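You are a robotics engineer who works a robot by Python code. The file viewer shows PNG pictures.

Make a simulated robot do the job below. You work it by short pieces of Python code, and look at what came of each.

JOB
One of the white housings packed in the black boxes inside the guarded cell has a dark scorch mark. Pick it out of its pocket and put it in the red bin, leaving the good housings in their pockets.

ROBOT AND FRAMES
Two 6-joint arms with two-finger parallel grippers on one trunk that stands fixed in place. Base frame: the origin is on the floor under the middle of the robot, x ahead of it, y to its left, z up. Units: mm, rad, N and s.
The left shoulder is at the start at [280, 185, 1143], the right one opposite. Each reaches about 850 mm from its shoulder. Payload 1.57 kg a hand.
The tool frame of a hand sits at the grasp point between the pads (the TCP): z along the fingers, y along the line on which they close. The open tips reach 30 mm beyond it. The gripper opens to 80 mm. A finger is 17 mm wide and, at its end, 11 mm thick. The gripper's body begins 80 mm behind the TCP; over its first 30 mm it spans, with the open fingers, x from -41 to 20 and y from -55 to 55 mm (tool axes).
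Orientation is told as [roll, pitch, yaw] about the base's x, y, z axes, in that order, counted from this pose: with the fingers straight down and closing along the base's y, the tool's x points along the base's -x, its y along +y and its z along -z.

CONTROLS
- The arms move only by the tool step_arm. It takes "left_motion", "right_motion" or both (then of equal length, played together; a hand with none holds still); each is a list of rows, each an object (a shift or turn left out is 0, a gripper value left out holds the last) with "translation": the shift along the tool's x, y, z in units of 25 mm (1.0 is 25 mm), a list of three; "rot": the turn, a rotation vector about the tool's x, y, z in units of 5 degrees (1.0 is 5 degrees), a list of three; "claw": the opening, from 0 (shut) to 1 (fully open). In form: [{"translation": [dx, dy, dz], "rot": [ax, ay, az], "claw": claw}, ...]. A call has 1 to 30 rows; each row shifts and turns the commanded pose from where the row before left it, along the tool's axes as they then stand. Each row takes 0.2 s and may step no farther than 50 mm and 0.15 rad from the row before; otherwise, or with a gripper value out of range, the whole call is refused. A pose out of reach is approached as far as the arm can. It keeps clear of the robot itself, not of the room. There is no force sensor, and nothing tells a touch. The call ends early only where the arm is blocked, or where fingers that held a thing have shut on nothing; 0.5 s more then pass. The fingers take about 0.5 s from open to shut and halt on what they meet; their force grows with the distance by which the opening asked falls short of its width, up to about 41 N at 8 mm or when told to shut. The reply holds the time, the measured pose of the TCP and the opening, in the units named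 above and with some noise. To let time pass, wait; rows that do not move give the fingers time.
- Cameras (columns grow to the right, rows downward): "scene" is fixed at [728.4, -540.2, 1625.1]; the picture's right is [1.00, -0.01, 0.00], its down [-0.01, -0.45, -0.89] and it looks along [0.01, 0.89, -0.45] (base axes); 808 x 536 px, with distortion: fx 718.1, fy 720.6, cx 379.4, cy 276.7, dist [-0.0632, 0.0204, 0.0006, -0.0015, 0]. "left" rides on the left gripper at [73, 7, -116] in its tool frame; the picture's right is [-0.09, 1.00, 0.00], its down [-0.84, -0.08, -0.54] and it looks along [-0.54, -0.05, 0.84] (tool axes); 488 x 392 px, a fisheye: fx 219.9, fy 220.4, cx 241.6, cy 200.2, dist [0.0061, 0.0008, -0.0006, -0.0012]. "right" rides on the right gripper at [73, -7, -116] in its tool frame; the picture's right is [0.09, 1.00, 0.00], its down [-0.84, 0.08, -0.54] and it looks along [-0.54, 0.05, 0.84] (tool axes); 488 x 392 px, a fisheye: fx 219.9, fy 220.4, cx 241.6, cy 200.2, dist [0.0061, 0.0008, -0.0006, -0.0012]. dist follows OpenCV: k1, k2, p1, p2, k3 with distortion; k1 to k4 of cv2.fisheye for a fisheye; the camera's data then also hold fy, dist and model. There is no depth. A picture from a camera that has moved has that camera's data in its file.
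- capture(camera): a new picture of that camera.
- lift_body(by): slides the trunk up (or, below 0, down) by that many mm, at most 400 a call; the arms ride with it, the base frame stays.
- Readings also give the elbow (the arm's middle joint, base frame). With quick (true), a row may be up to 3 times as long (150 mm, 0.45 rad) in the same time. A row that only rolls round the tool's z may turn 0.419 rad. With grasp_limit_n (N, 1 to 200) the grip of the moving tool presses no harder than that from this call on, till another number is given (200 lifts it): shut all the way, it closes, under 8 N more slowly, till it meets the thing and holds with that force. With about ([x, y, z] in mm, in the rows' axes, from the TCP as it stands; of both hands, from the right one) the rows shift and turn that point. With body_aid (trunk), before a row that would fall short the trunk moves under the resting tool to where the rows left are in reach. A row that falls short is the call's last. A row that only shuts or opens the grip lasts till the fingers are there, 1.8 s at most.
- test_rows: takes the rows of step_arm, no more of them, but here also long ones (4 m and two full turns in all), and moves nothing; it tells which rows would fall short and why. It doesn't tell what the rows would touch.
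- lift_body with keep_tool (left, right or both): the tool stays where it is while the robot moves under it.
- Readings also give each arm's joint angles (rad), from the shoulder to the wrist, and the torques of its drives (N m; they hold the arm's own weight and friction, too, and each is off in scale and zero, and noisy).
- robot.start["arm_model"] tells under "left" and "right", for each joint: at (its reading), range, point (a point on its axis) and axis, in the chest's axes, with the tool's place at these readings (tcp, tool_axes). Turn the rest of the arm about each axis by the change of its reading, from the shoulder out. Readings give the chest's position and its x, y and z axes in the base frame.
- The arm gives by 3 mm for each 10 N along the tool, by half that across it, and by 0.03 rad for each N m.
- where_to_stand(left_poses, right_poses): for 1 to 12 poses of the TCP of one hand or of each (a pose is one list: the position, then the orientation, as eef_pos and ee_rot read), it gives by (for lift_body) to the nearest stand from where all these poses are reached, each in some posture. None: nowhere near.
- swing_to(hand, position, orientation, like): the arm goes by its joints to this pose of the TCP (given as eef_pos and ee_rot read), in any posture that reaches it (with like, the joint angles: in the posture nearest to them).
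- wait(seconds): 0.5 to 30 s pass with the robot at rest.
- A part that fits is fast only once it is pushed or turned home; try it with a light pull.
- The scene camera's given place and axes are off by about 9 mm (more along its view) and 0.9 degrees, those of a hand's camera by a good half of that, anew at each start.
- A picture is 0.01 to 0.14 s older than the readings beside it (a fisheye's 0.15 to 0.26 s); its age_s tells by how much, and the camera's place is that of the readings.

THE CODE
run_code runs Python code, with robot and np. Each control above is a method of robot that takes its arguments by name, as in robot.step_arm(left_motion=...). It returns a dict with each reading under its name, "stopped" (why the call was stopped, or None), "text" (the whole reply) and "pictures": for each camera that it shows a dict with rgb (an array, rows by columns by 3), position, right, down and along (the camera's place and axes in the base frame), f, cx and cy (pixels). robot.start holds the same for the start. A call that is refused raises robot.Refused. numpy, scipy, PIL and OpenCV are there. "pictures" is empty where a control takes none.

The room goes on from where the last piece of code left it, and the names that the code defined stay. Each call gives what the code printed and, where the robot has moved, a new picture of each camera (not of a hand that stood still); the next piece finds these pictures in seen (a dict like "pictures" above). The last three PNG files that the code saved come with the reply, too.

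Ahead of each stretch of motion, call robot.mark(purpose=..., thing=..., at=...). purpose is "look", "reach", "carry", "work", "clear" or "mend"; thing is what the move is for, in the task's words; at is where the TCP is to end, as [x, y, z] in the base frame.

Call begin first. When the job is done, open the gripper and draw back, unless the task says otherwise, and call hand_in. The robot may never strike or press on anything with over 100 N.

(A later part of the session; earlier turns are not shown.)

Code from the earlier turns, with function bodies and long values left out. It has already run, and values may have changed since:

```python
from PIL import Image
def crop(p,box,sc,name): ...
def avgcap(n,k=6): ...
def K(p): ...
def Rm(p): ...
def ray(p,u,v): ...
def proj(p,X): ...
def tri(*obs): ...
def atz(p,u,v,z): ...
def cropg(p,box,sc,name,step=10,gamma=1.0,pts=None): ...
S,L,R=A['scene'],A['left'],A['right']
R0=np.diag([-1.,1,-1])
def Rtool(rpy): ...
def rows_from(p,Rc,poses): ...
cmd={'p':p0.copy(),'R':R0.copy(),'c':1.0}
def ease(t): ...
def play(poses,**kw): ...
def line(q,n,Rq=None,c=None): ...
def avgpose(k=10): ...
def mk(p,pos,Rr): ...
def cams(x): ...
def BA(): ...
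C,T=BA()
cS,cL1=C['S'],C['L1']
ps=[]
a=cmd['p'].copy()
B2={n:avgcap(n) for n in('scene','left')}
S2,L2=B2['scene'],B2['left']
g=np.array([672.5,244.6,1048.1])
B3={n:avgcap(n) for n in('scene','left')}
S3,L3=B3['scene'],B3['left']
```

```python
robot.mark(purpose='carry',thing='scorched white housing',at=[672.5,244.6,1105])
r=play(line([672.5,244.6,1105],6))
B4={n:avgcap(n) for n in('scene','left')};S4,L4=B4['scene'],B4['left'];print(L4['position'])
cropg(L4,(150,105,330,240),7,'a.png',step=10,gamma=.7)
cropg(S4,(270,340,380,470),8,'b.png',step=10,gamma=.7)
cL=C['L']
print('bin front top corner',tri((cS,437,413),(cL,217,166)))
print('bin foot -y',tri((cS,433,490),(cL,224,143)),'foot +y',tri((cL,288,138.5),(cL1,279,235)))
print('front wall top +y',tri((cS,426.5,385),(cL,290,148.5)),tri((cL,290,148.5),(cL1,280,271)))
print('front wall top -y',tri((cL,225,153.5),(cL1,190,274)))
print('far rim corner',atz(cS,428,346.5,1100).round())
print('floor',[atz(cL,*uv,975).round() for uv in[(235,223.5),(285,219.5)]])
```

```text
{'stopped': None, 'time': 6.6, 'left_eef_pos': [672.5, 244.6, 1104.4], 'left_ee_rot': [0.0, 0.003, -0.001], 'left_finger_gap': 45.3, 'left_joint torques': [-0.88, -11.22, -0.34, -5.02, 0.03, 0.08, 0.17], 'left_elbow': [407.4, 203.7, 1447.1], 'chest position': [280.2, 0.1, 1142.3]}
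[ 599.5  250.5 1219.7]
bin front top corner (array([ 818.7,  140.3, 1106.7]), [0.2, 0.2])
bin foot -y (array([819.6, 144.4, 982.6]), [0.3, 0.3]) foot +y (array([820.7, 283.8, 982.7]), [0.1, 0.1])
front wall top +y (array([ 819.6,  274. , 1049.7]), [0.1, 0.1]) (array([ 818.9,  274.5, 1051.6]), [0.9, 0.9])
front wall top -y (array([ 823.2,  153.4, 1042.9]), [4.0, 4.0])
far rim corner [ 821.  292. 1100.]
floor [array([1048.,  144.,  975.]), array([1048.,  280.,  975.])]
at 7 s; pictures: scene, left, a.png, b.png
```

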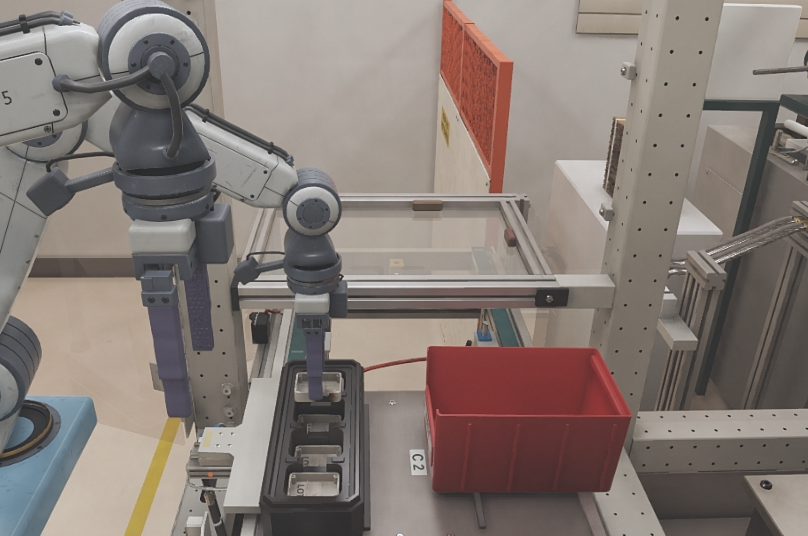

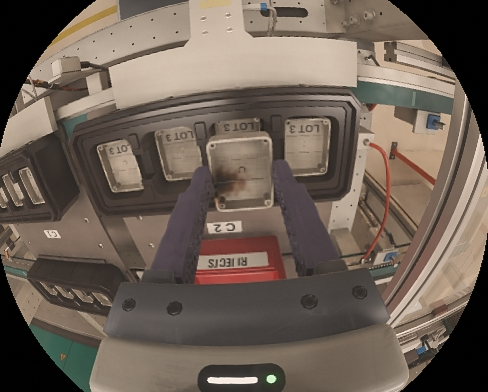

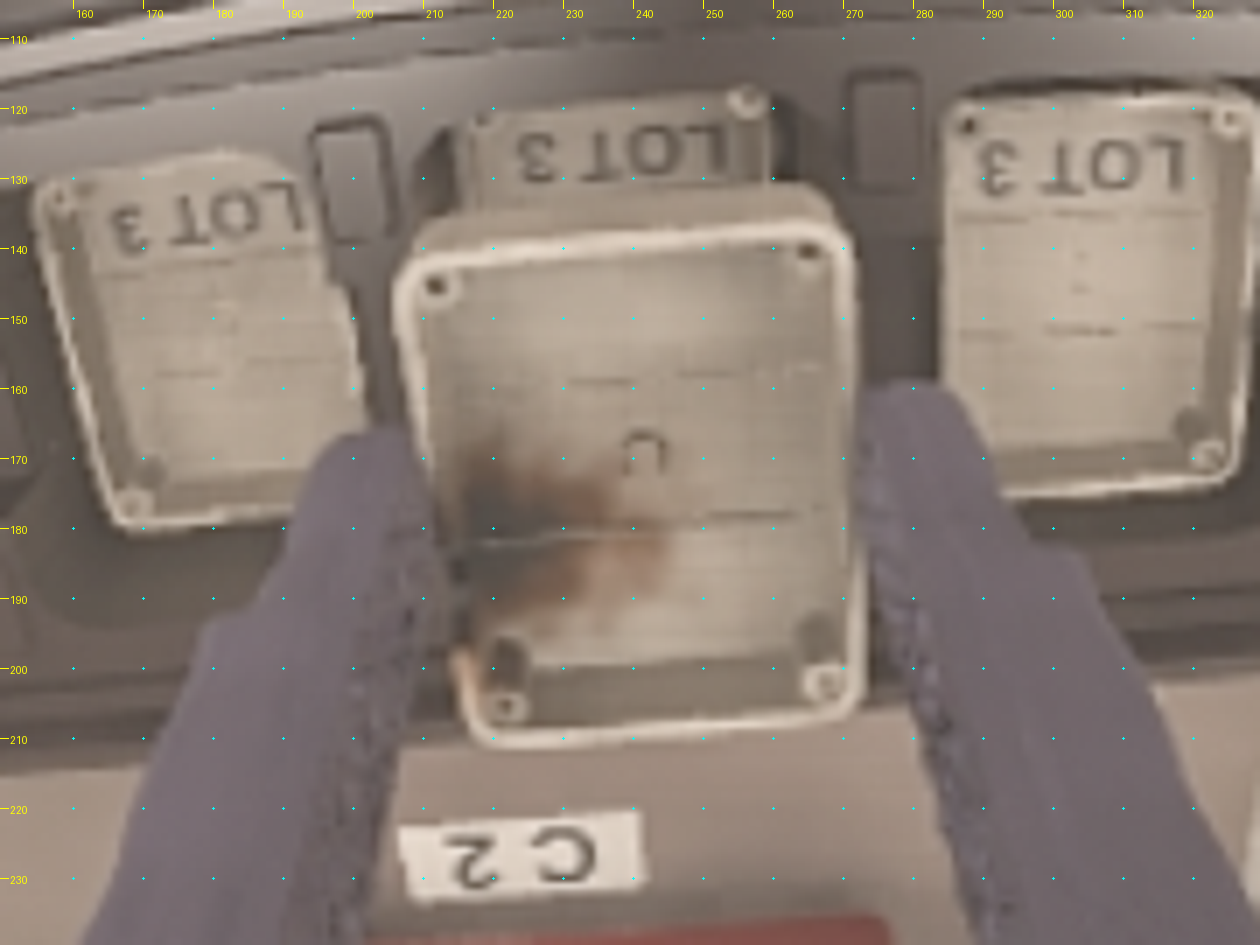

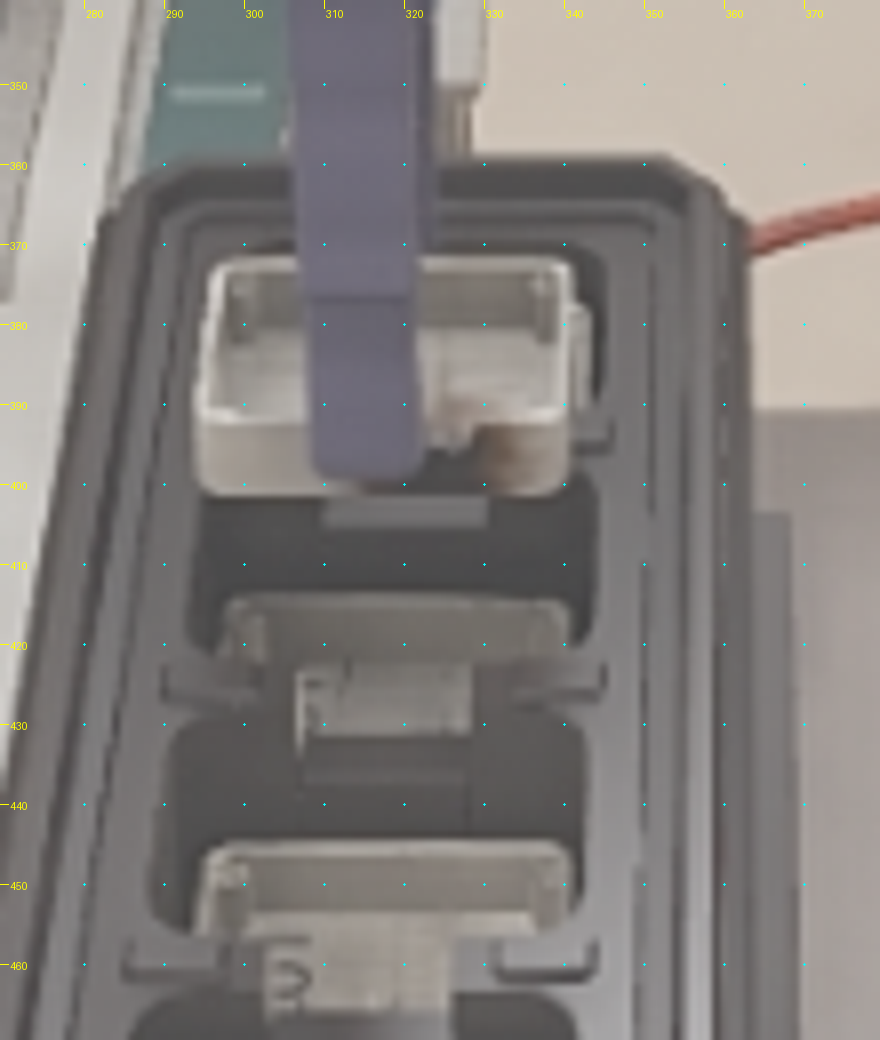

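```python
def aty(p,u,v,y):
    o,d=ray(p,u,v); return o+d*(y-o[1])/d[1]
for y in(138,141,144): print(y,[aty(cS,*uv,y).round() for uv in[(434,491.3),(608,490.5),(437,414.5),(630,415.5)]])
from scipy.interpolate import PchipInterpolator
kp=np.array([[672.5,244.6,1105,0],[700,236,1120,-1.5],[760,218,1130,-5],[830,214,1130,-8],[868,214,1115,-8],[876,214,1080,-4],[876,214,1030,0]])
def spline(kp,n):
    sarc=np.r_[0,np.cumsum(np.linalg.norm(np.diff(kp[:,:3],axis=0),axis=1))];f=PchipInterpolator(sarc/sarc[-1],kp)
    return [(f(ease(i/n))[:3],Rtool([0,np.radians(f(ease(i/n))[3]),0]),None) for i in range(1,n+1)]
carry=spline(kp,15)
for q in carry: print(q[0].round(),round(np.linalg.norm(q[0]-225*q[1][:,2]-[280,185,1143])))
print(robot.test_rows(left_motion=rows_from(cmd['p'],cmd['R'],carry))['text'])
cropg(S4,(400,440,640,536),5,'a.png',step=10,gamma=.6)
cropg(S4,(215,220,365,410),6,'b.png',step=10,gamma=.7)
```

```text
138 [array([820., 138., 987.]), array([1041.,  138.,  982.]), array([ 819.,  138., 1106.]), array([1049.,  138., 1100.])]
141 [array([821., 141., 984.]), array([1043.,  141.,  979.]), array([ 819.,  141., 1104.]), array([1050.,  141., 1098.])]
144 [array([821., 144., 981.]), array([1044.,  144.,  976.]), array([ 819.,  144., 1102.]), array([1052.,  144., 1096.])]
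[ 676.  244. 1107.] 442
[ 684.  241. 1113.] 450
[ 698.  237. 1119.] 462
[ 717.  230. 1124.] 477
[ 741.  222. 1129.] 494
[ 767.  217. 1130.] 513
[ 796.  215. 1130.] 533
[ 825.  214. 1130.] 556
[ 855.  214. 1124.] 582
[ 871.  214. 1108.] 593
[ 876.  214. 1081.] 603
[ 876.  214. 1061.] 605
[ 876.  214. 1044.] 606
[ 876.  214. 1034.] 607
[ 876.  214. 1030.] 607
every row is in reach
at 7 s; pictures: scene, a.png, b.png
```

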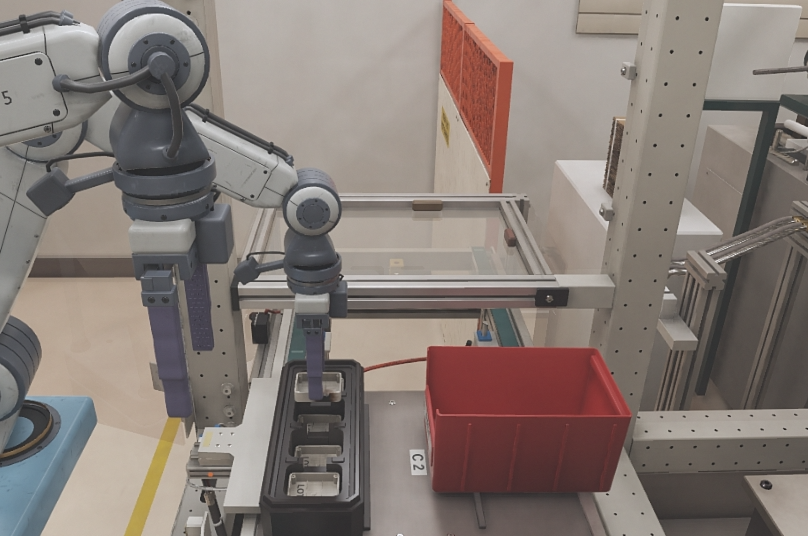

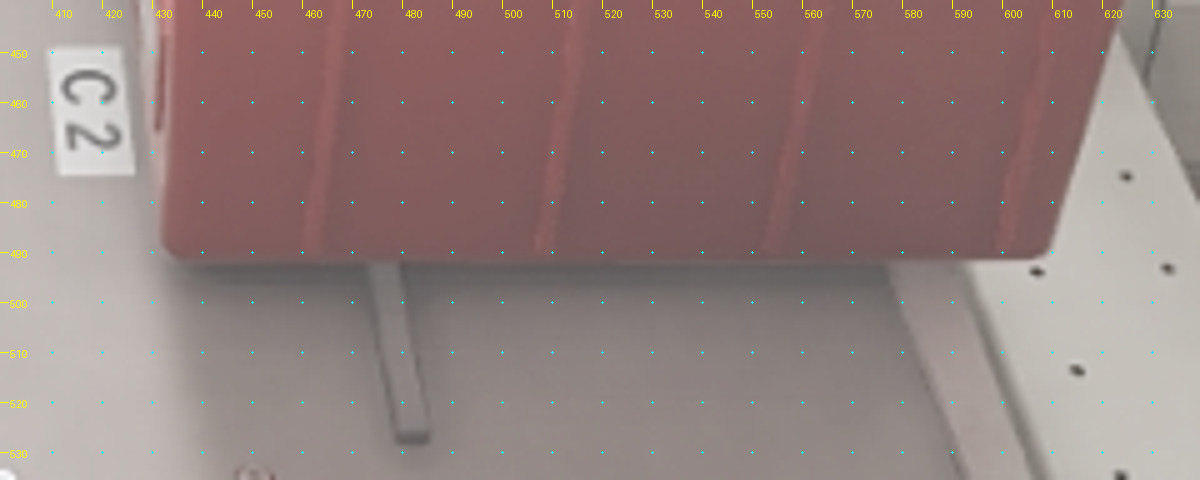

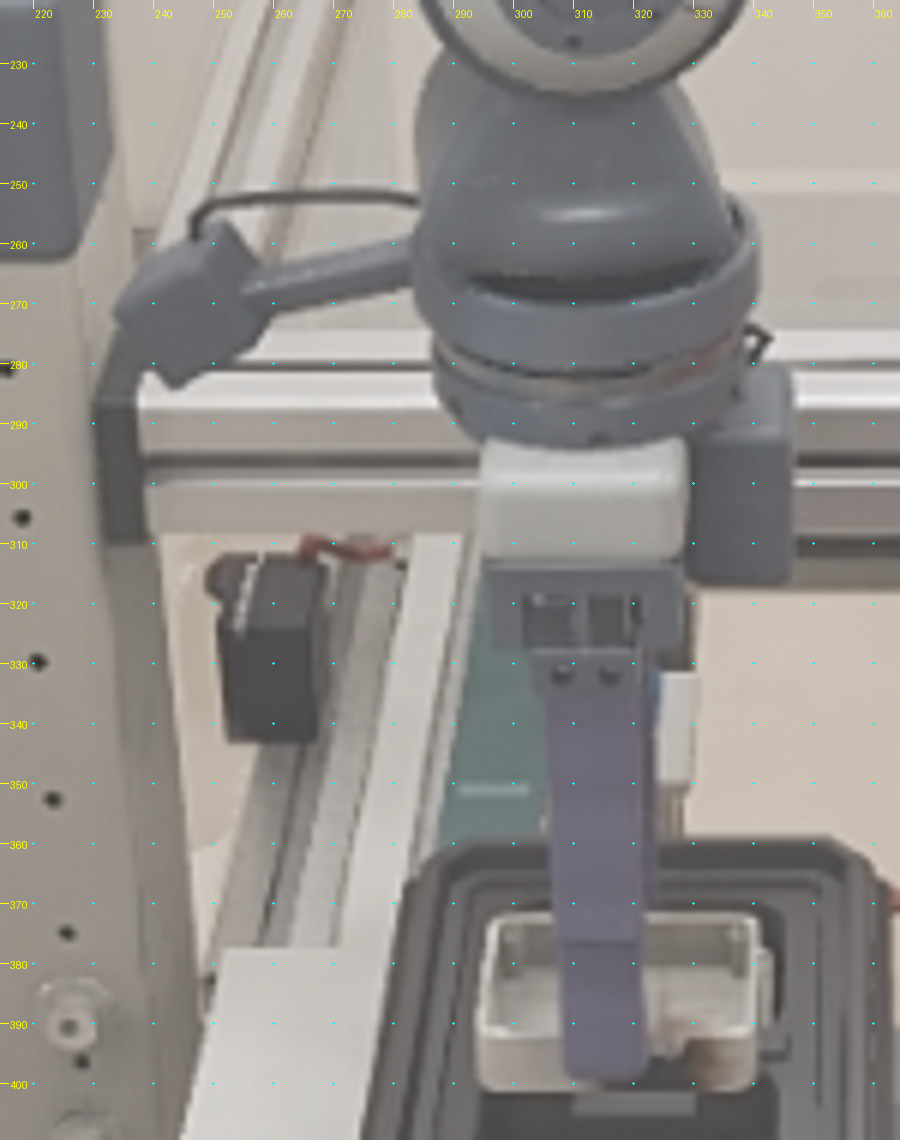

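```python
robot.mark(purpose='carry',thing='scorched white housing to the red bin',at=[876,214,1030])
r=play(carry)
B5={n:avgcap(n) for n in('scene','left')};S5,L5=B5['scene'],B5['left'];print(L5['position'])
cropg(L5,(90,20,400,300),3.8,'a.png',step=10,gamma=.7)
cropg(S5,(400,260,660,520),4,'b.png',step=20,gamma=.7)
```

```text
{'stopped': None, 'time': 10.2, 'left_eef_pos': [875.2, 214.1, 1030.0], 'left_ee_rot': [0.002, 0.002, -0.001], 'left_finger_gap': 45.3, 'left_joint torques': [-1.17, -18.41, -0.09, -5.35, -0.05, 0.07, 0.2], 'left_elbow': [583.2, 200.5, 1273.7], 'chest position': [280.2, 0.1, 1142.3]}
[ 803.3  220.4 1146.4]
at 10 s; pictures: scene, left, a.png, b.png
```

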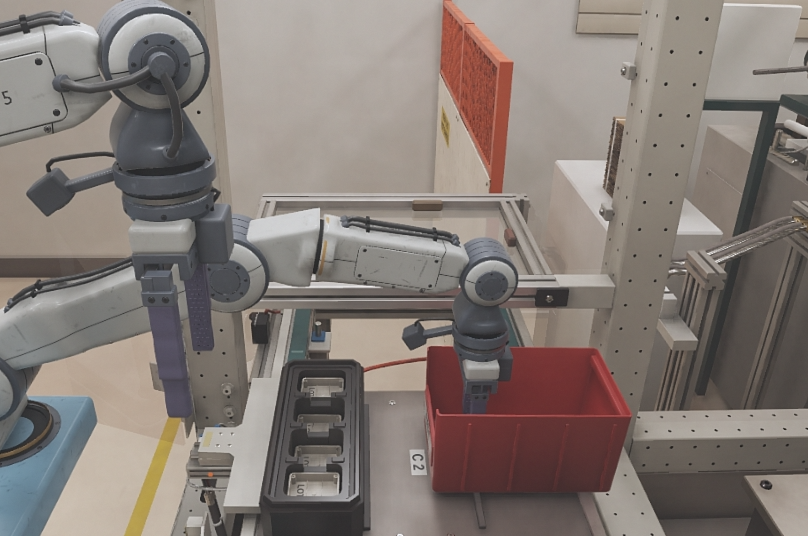

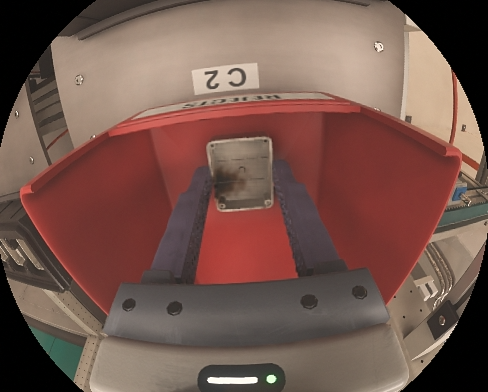

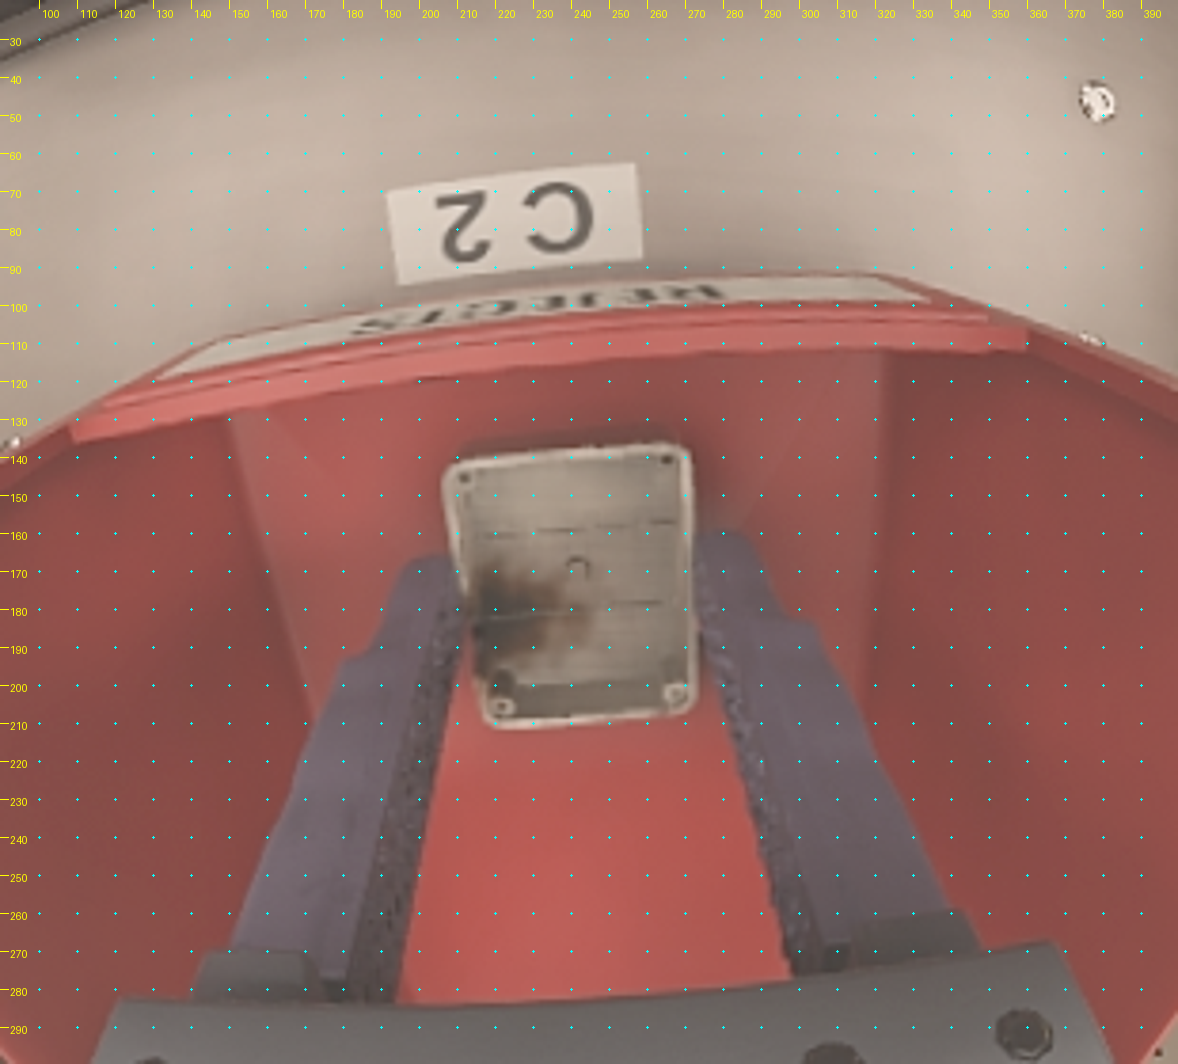

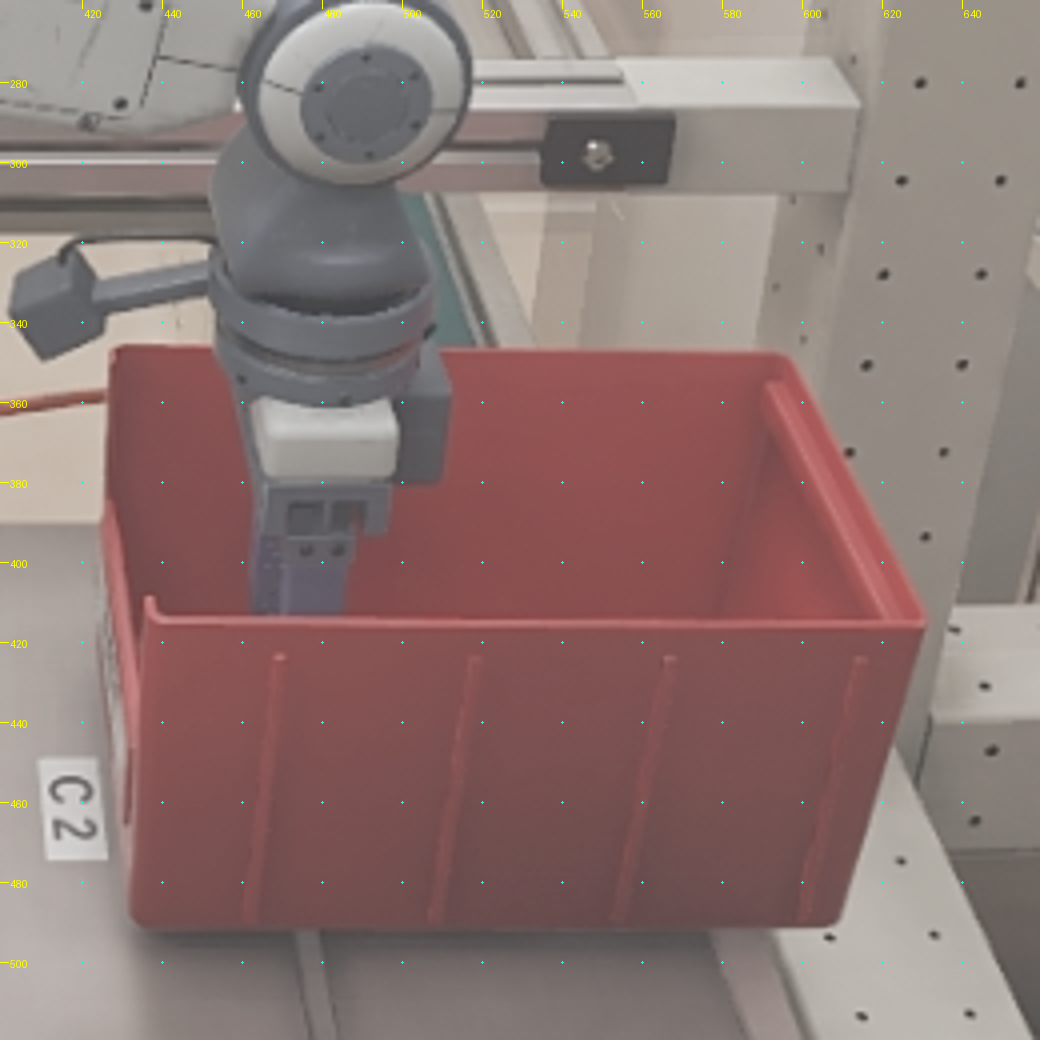

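```python
cL5=mk(cL1,cL1['position']+np.array([875.7,214.1,1030.2])-T['L1'][0],Rm(cL1))
print('label',tri((cL5,225,77.3),(cL1,227.5,226.5),(cS,417.5,461.7)))
gl=L['rgb'].astype(int).sum(2)
for v in(160,180): print(v,gl[v,222:236],gl[v,280:292])
for z in(975,980,985,990):
    a=[atz(cL5,*uv,z)[1] for uv in[(151,131),(171,205),(322,115),(315,200)]]
    b=[atz(cL,*uv,z)[1] for uv in[(227,160),(229.8,180),(286.2,160),(286,180)]]
    print(z,np.round(a,1),np.round(b,1),round((a[2]+a[3]-a[0]-a[1])/2,1),round((b[2]+b[3]-b[0]-b[1])/2,1))
```

```text
label (array([805.8, 208.6, 971.5]), [1.0, 0.6, 0.7])
160 [257 257 250 234 241 277 303 302 301 304 304 307 308 312] [300 301 299 295 296 296 286 234 232 236 241 243]
180 [266 263 259 256 254 254 245 254 303 309 308 309 311 313] [300 297 296 294 295 295 267 255 249 251 254 255]
975 [141.9 141.6 284.3 282.8] [145.3 145.6 280.9 280.6] 141.8 135.3
980 [144.2 143.9 282.4 281. ] [145.8 146.1 280.  279.6] 137.7 133.9
985 [146.4 146.1 280.5 279.2] [146.2 146.6 279.  278.7] 133.6 132.4
990 [148.6 148.4 278.7 277.4] [146.7 147.  278.  277.7] 129.5 131.0
at 10 s; pictures: none, as the robot has not moved
```

```python
q=np.array([876,214,1027.7])
robot.mark(purpose='carry',thing='scorched white housing to the red bin',at=q.tolist())
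r=play([(q,R0,None)])
kp=np.array([[876,214,1027.7,0],[873,214,1075,0],[845,214,1138,0],[770,212,1230,0]])
out=spline(kp,9)
out=[(q,R0,62/80)]+[(p,Rq,62/80 if i<4 else 1.0) for i,(p,Rq,_) in enumerate(out)]
t=robot.test_rows(left_motion=rows_from(cmd['p'],cmd['R'],out))['text'];print(t)
if 'every row' in t:
    robot.mark(purpose='clear',thing='scorched white housing in the red bin',at=[770,212,1230])
    r=play(out)
B6={n:avgcap(n) for n in('scene','left','right')}
cropg(B6['left'],(110,10,380,290),4,'a.png',step=40,gamma=.8)
cropg(B6['right'],(100,90,430,290),4,'b.png',step=40,gamma=.8)
Image.fromarray(np.vstack([S['rgb'][335:536,240:650],B6['scene']['rgb'][335:536,240:650]])).resize((1230,1206),Image.BICUBIC).save('c.png')
```

```text
{'stopped': None, 'time': 10.7, 'left_eef_pos': [876.4, 214.1, 1028.6], 'left_ee_rot': [0.002, 0.002, -0.001], 'left_finger_gap': 45.3, 'left_joint torques': [-0.77, -18.78, 0.09, -4.83, 0.01, -0.12, 0.19], 'left_elbow': [582.0, 200.3, 1272.2], 'chest position': [280.2, 0.1, 1142.3]}
every row is in reach
{'stopped': None, 'time': 13.5, 'left_eef_pos': [770.5, 212.3, 1230.0], 'left_ee_rot': [0.002, 0.002, -0.001], 'left_finger_gap': 80.0, 'left_joint torques': [-0.91, -14.53, -0.02, -4.81, -0.02, 0.09, 0.15], 'left_elbow': [482.6, 195.1, 1405.4], 'chest position': [280.2, 0.1, 1142.3]}
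at 14 s; pictures: scene, left, a.png, b.png, c.png
```

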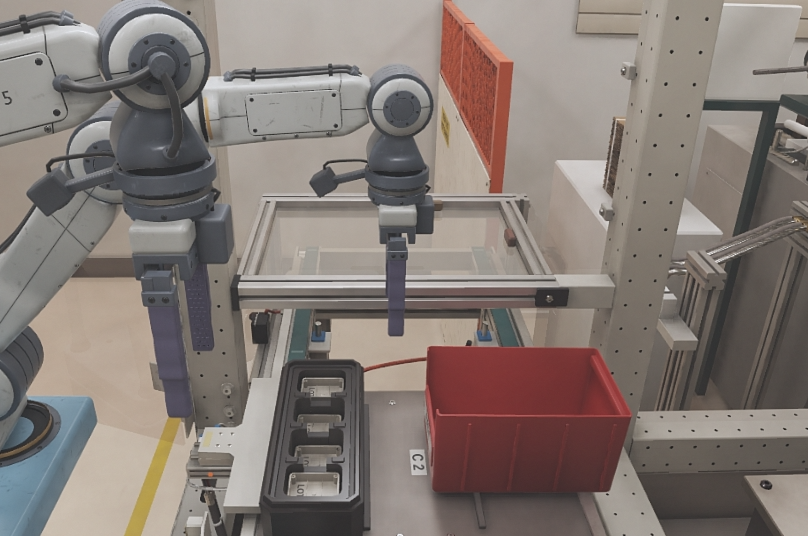

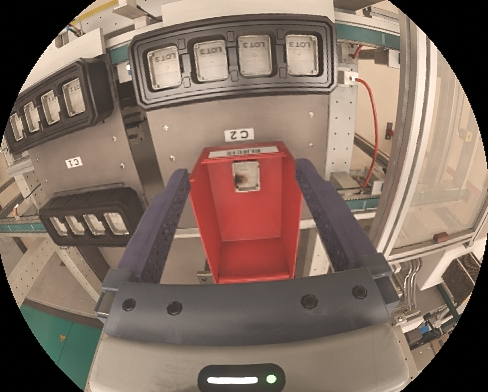

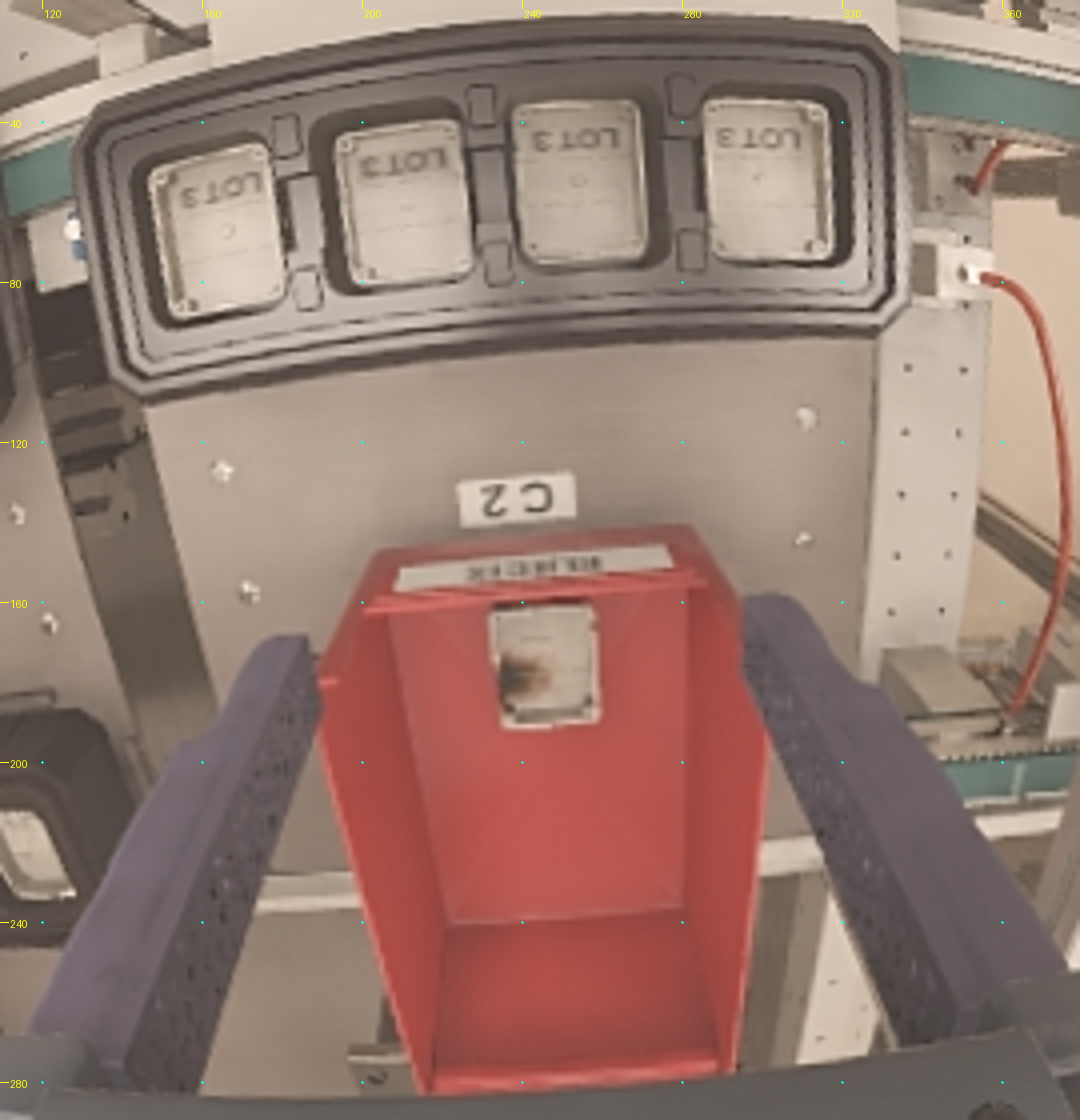

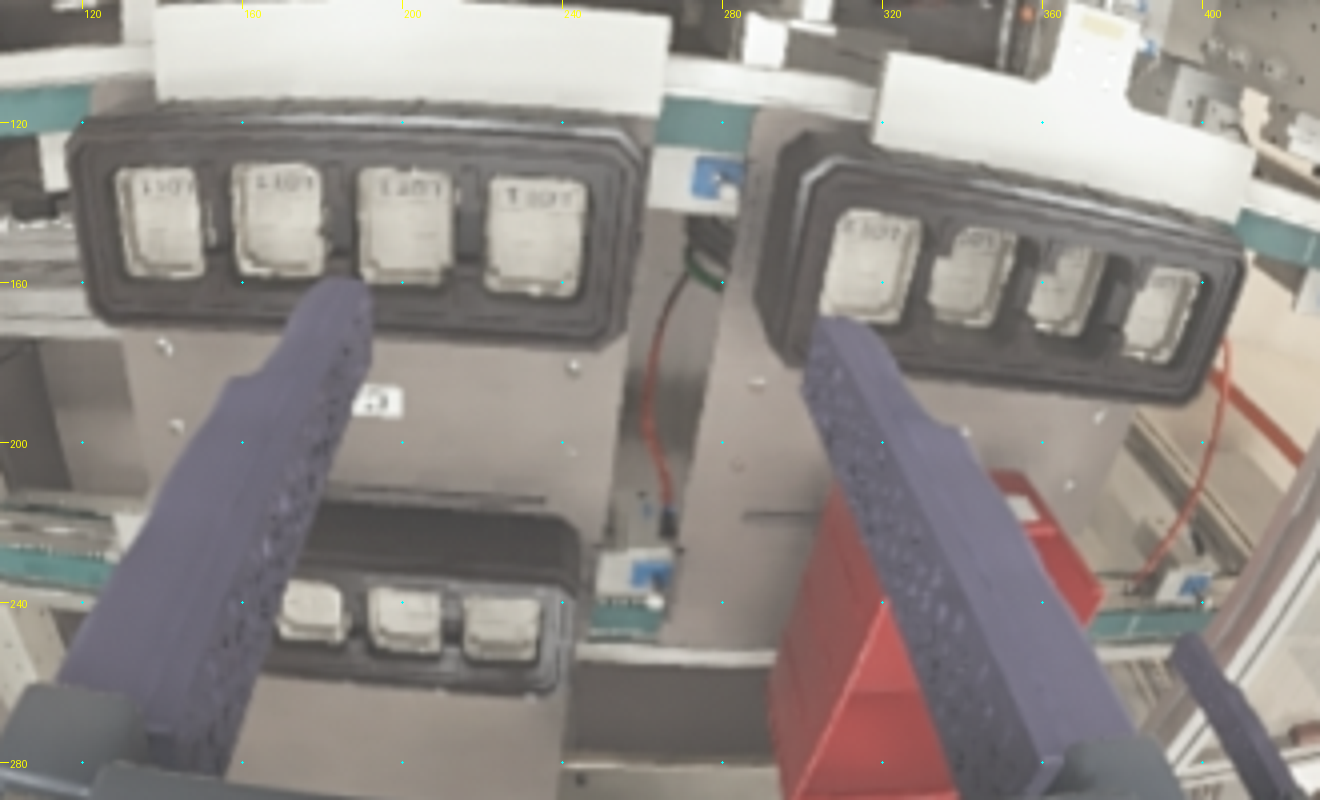

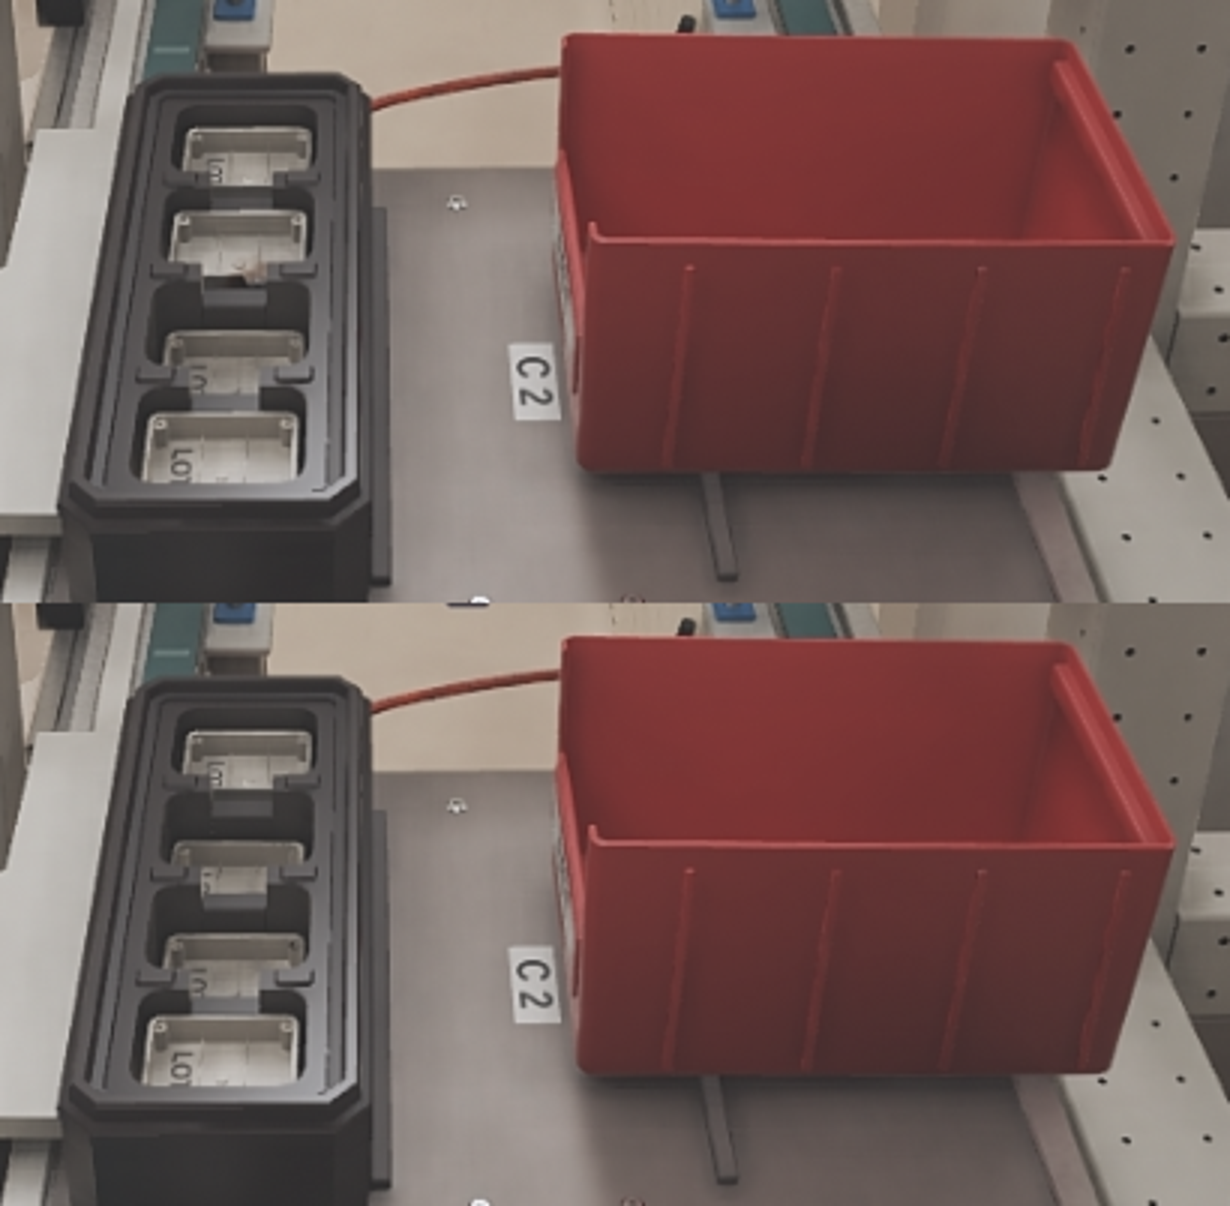

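Request:
hand_in()

```text
Handed in.
```

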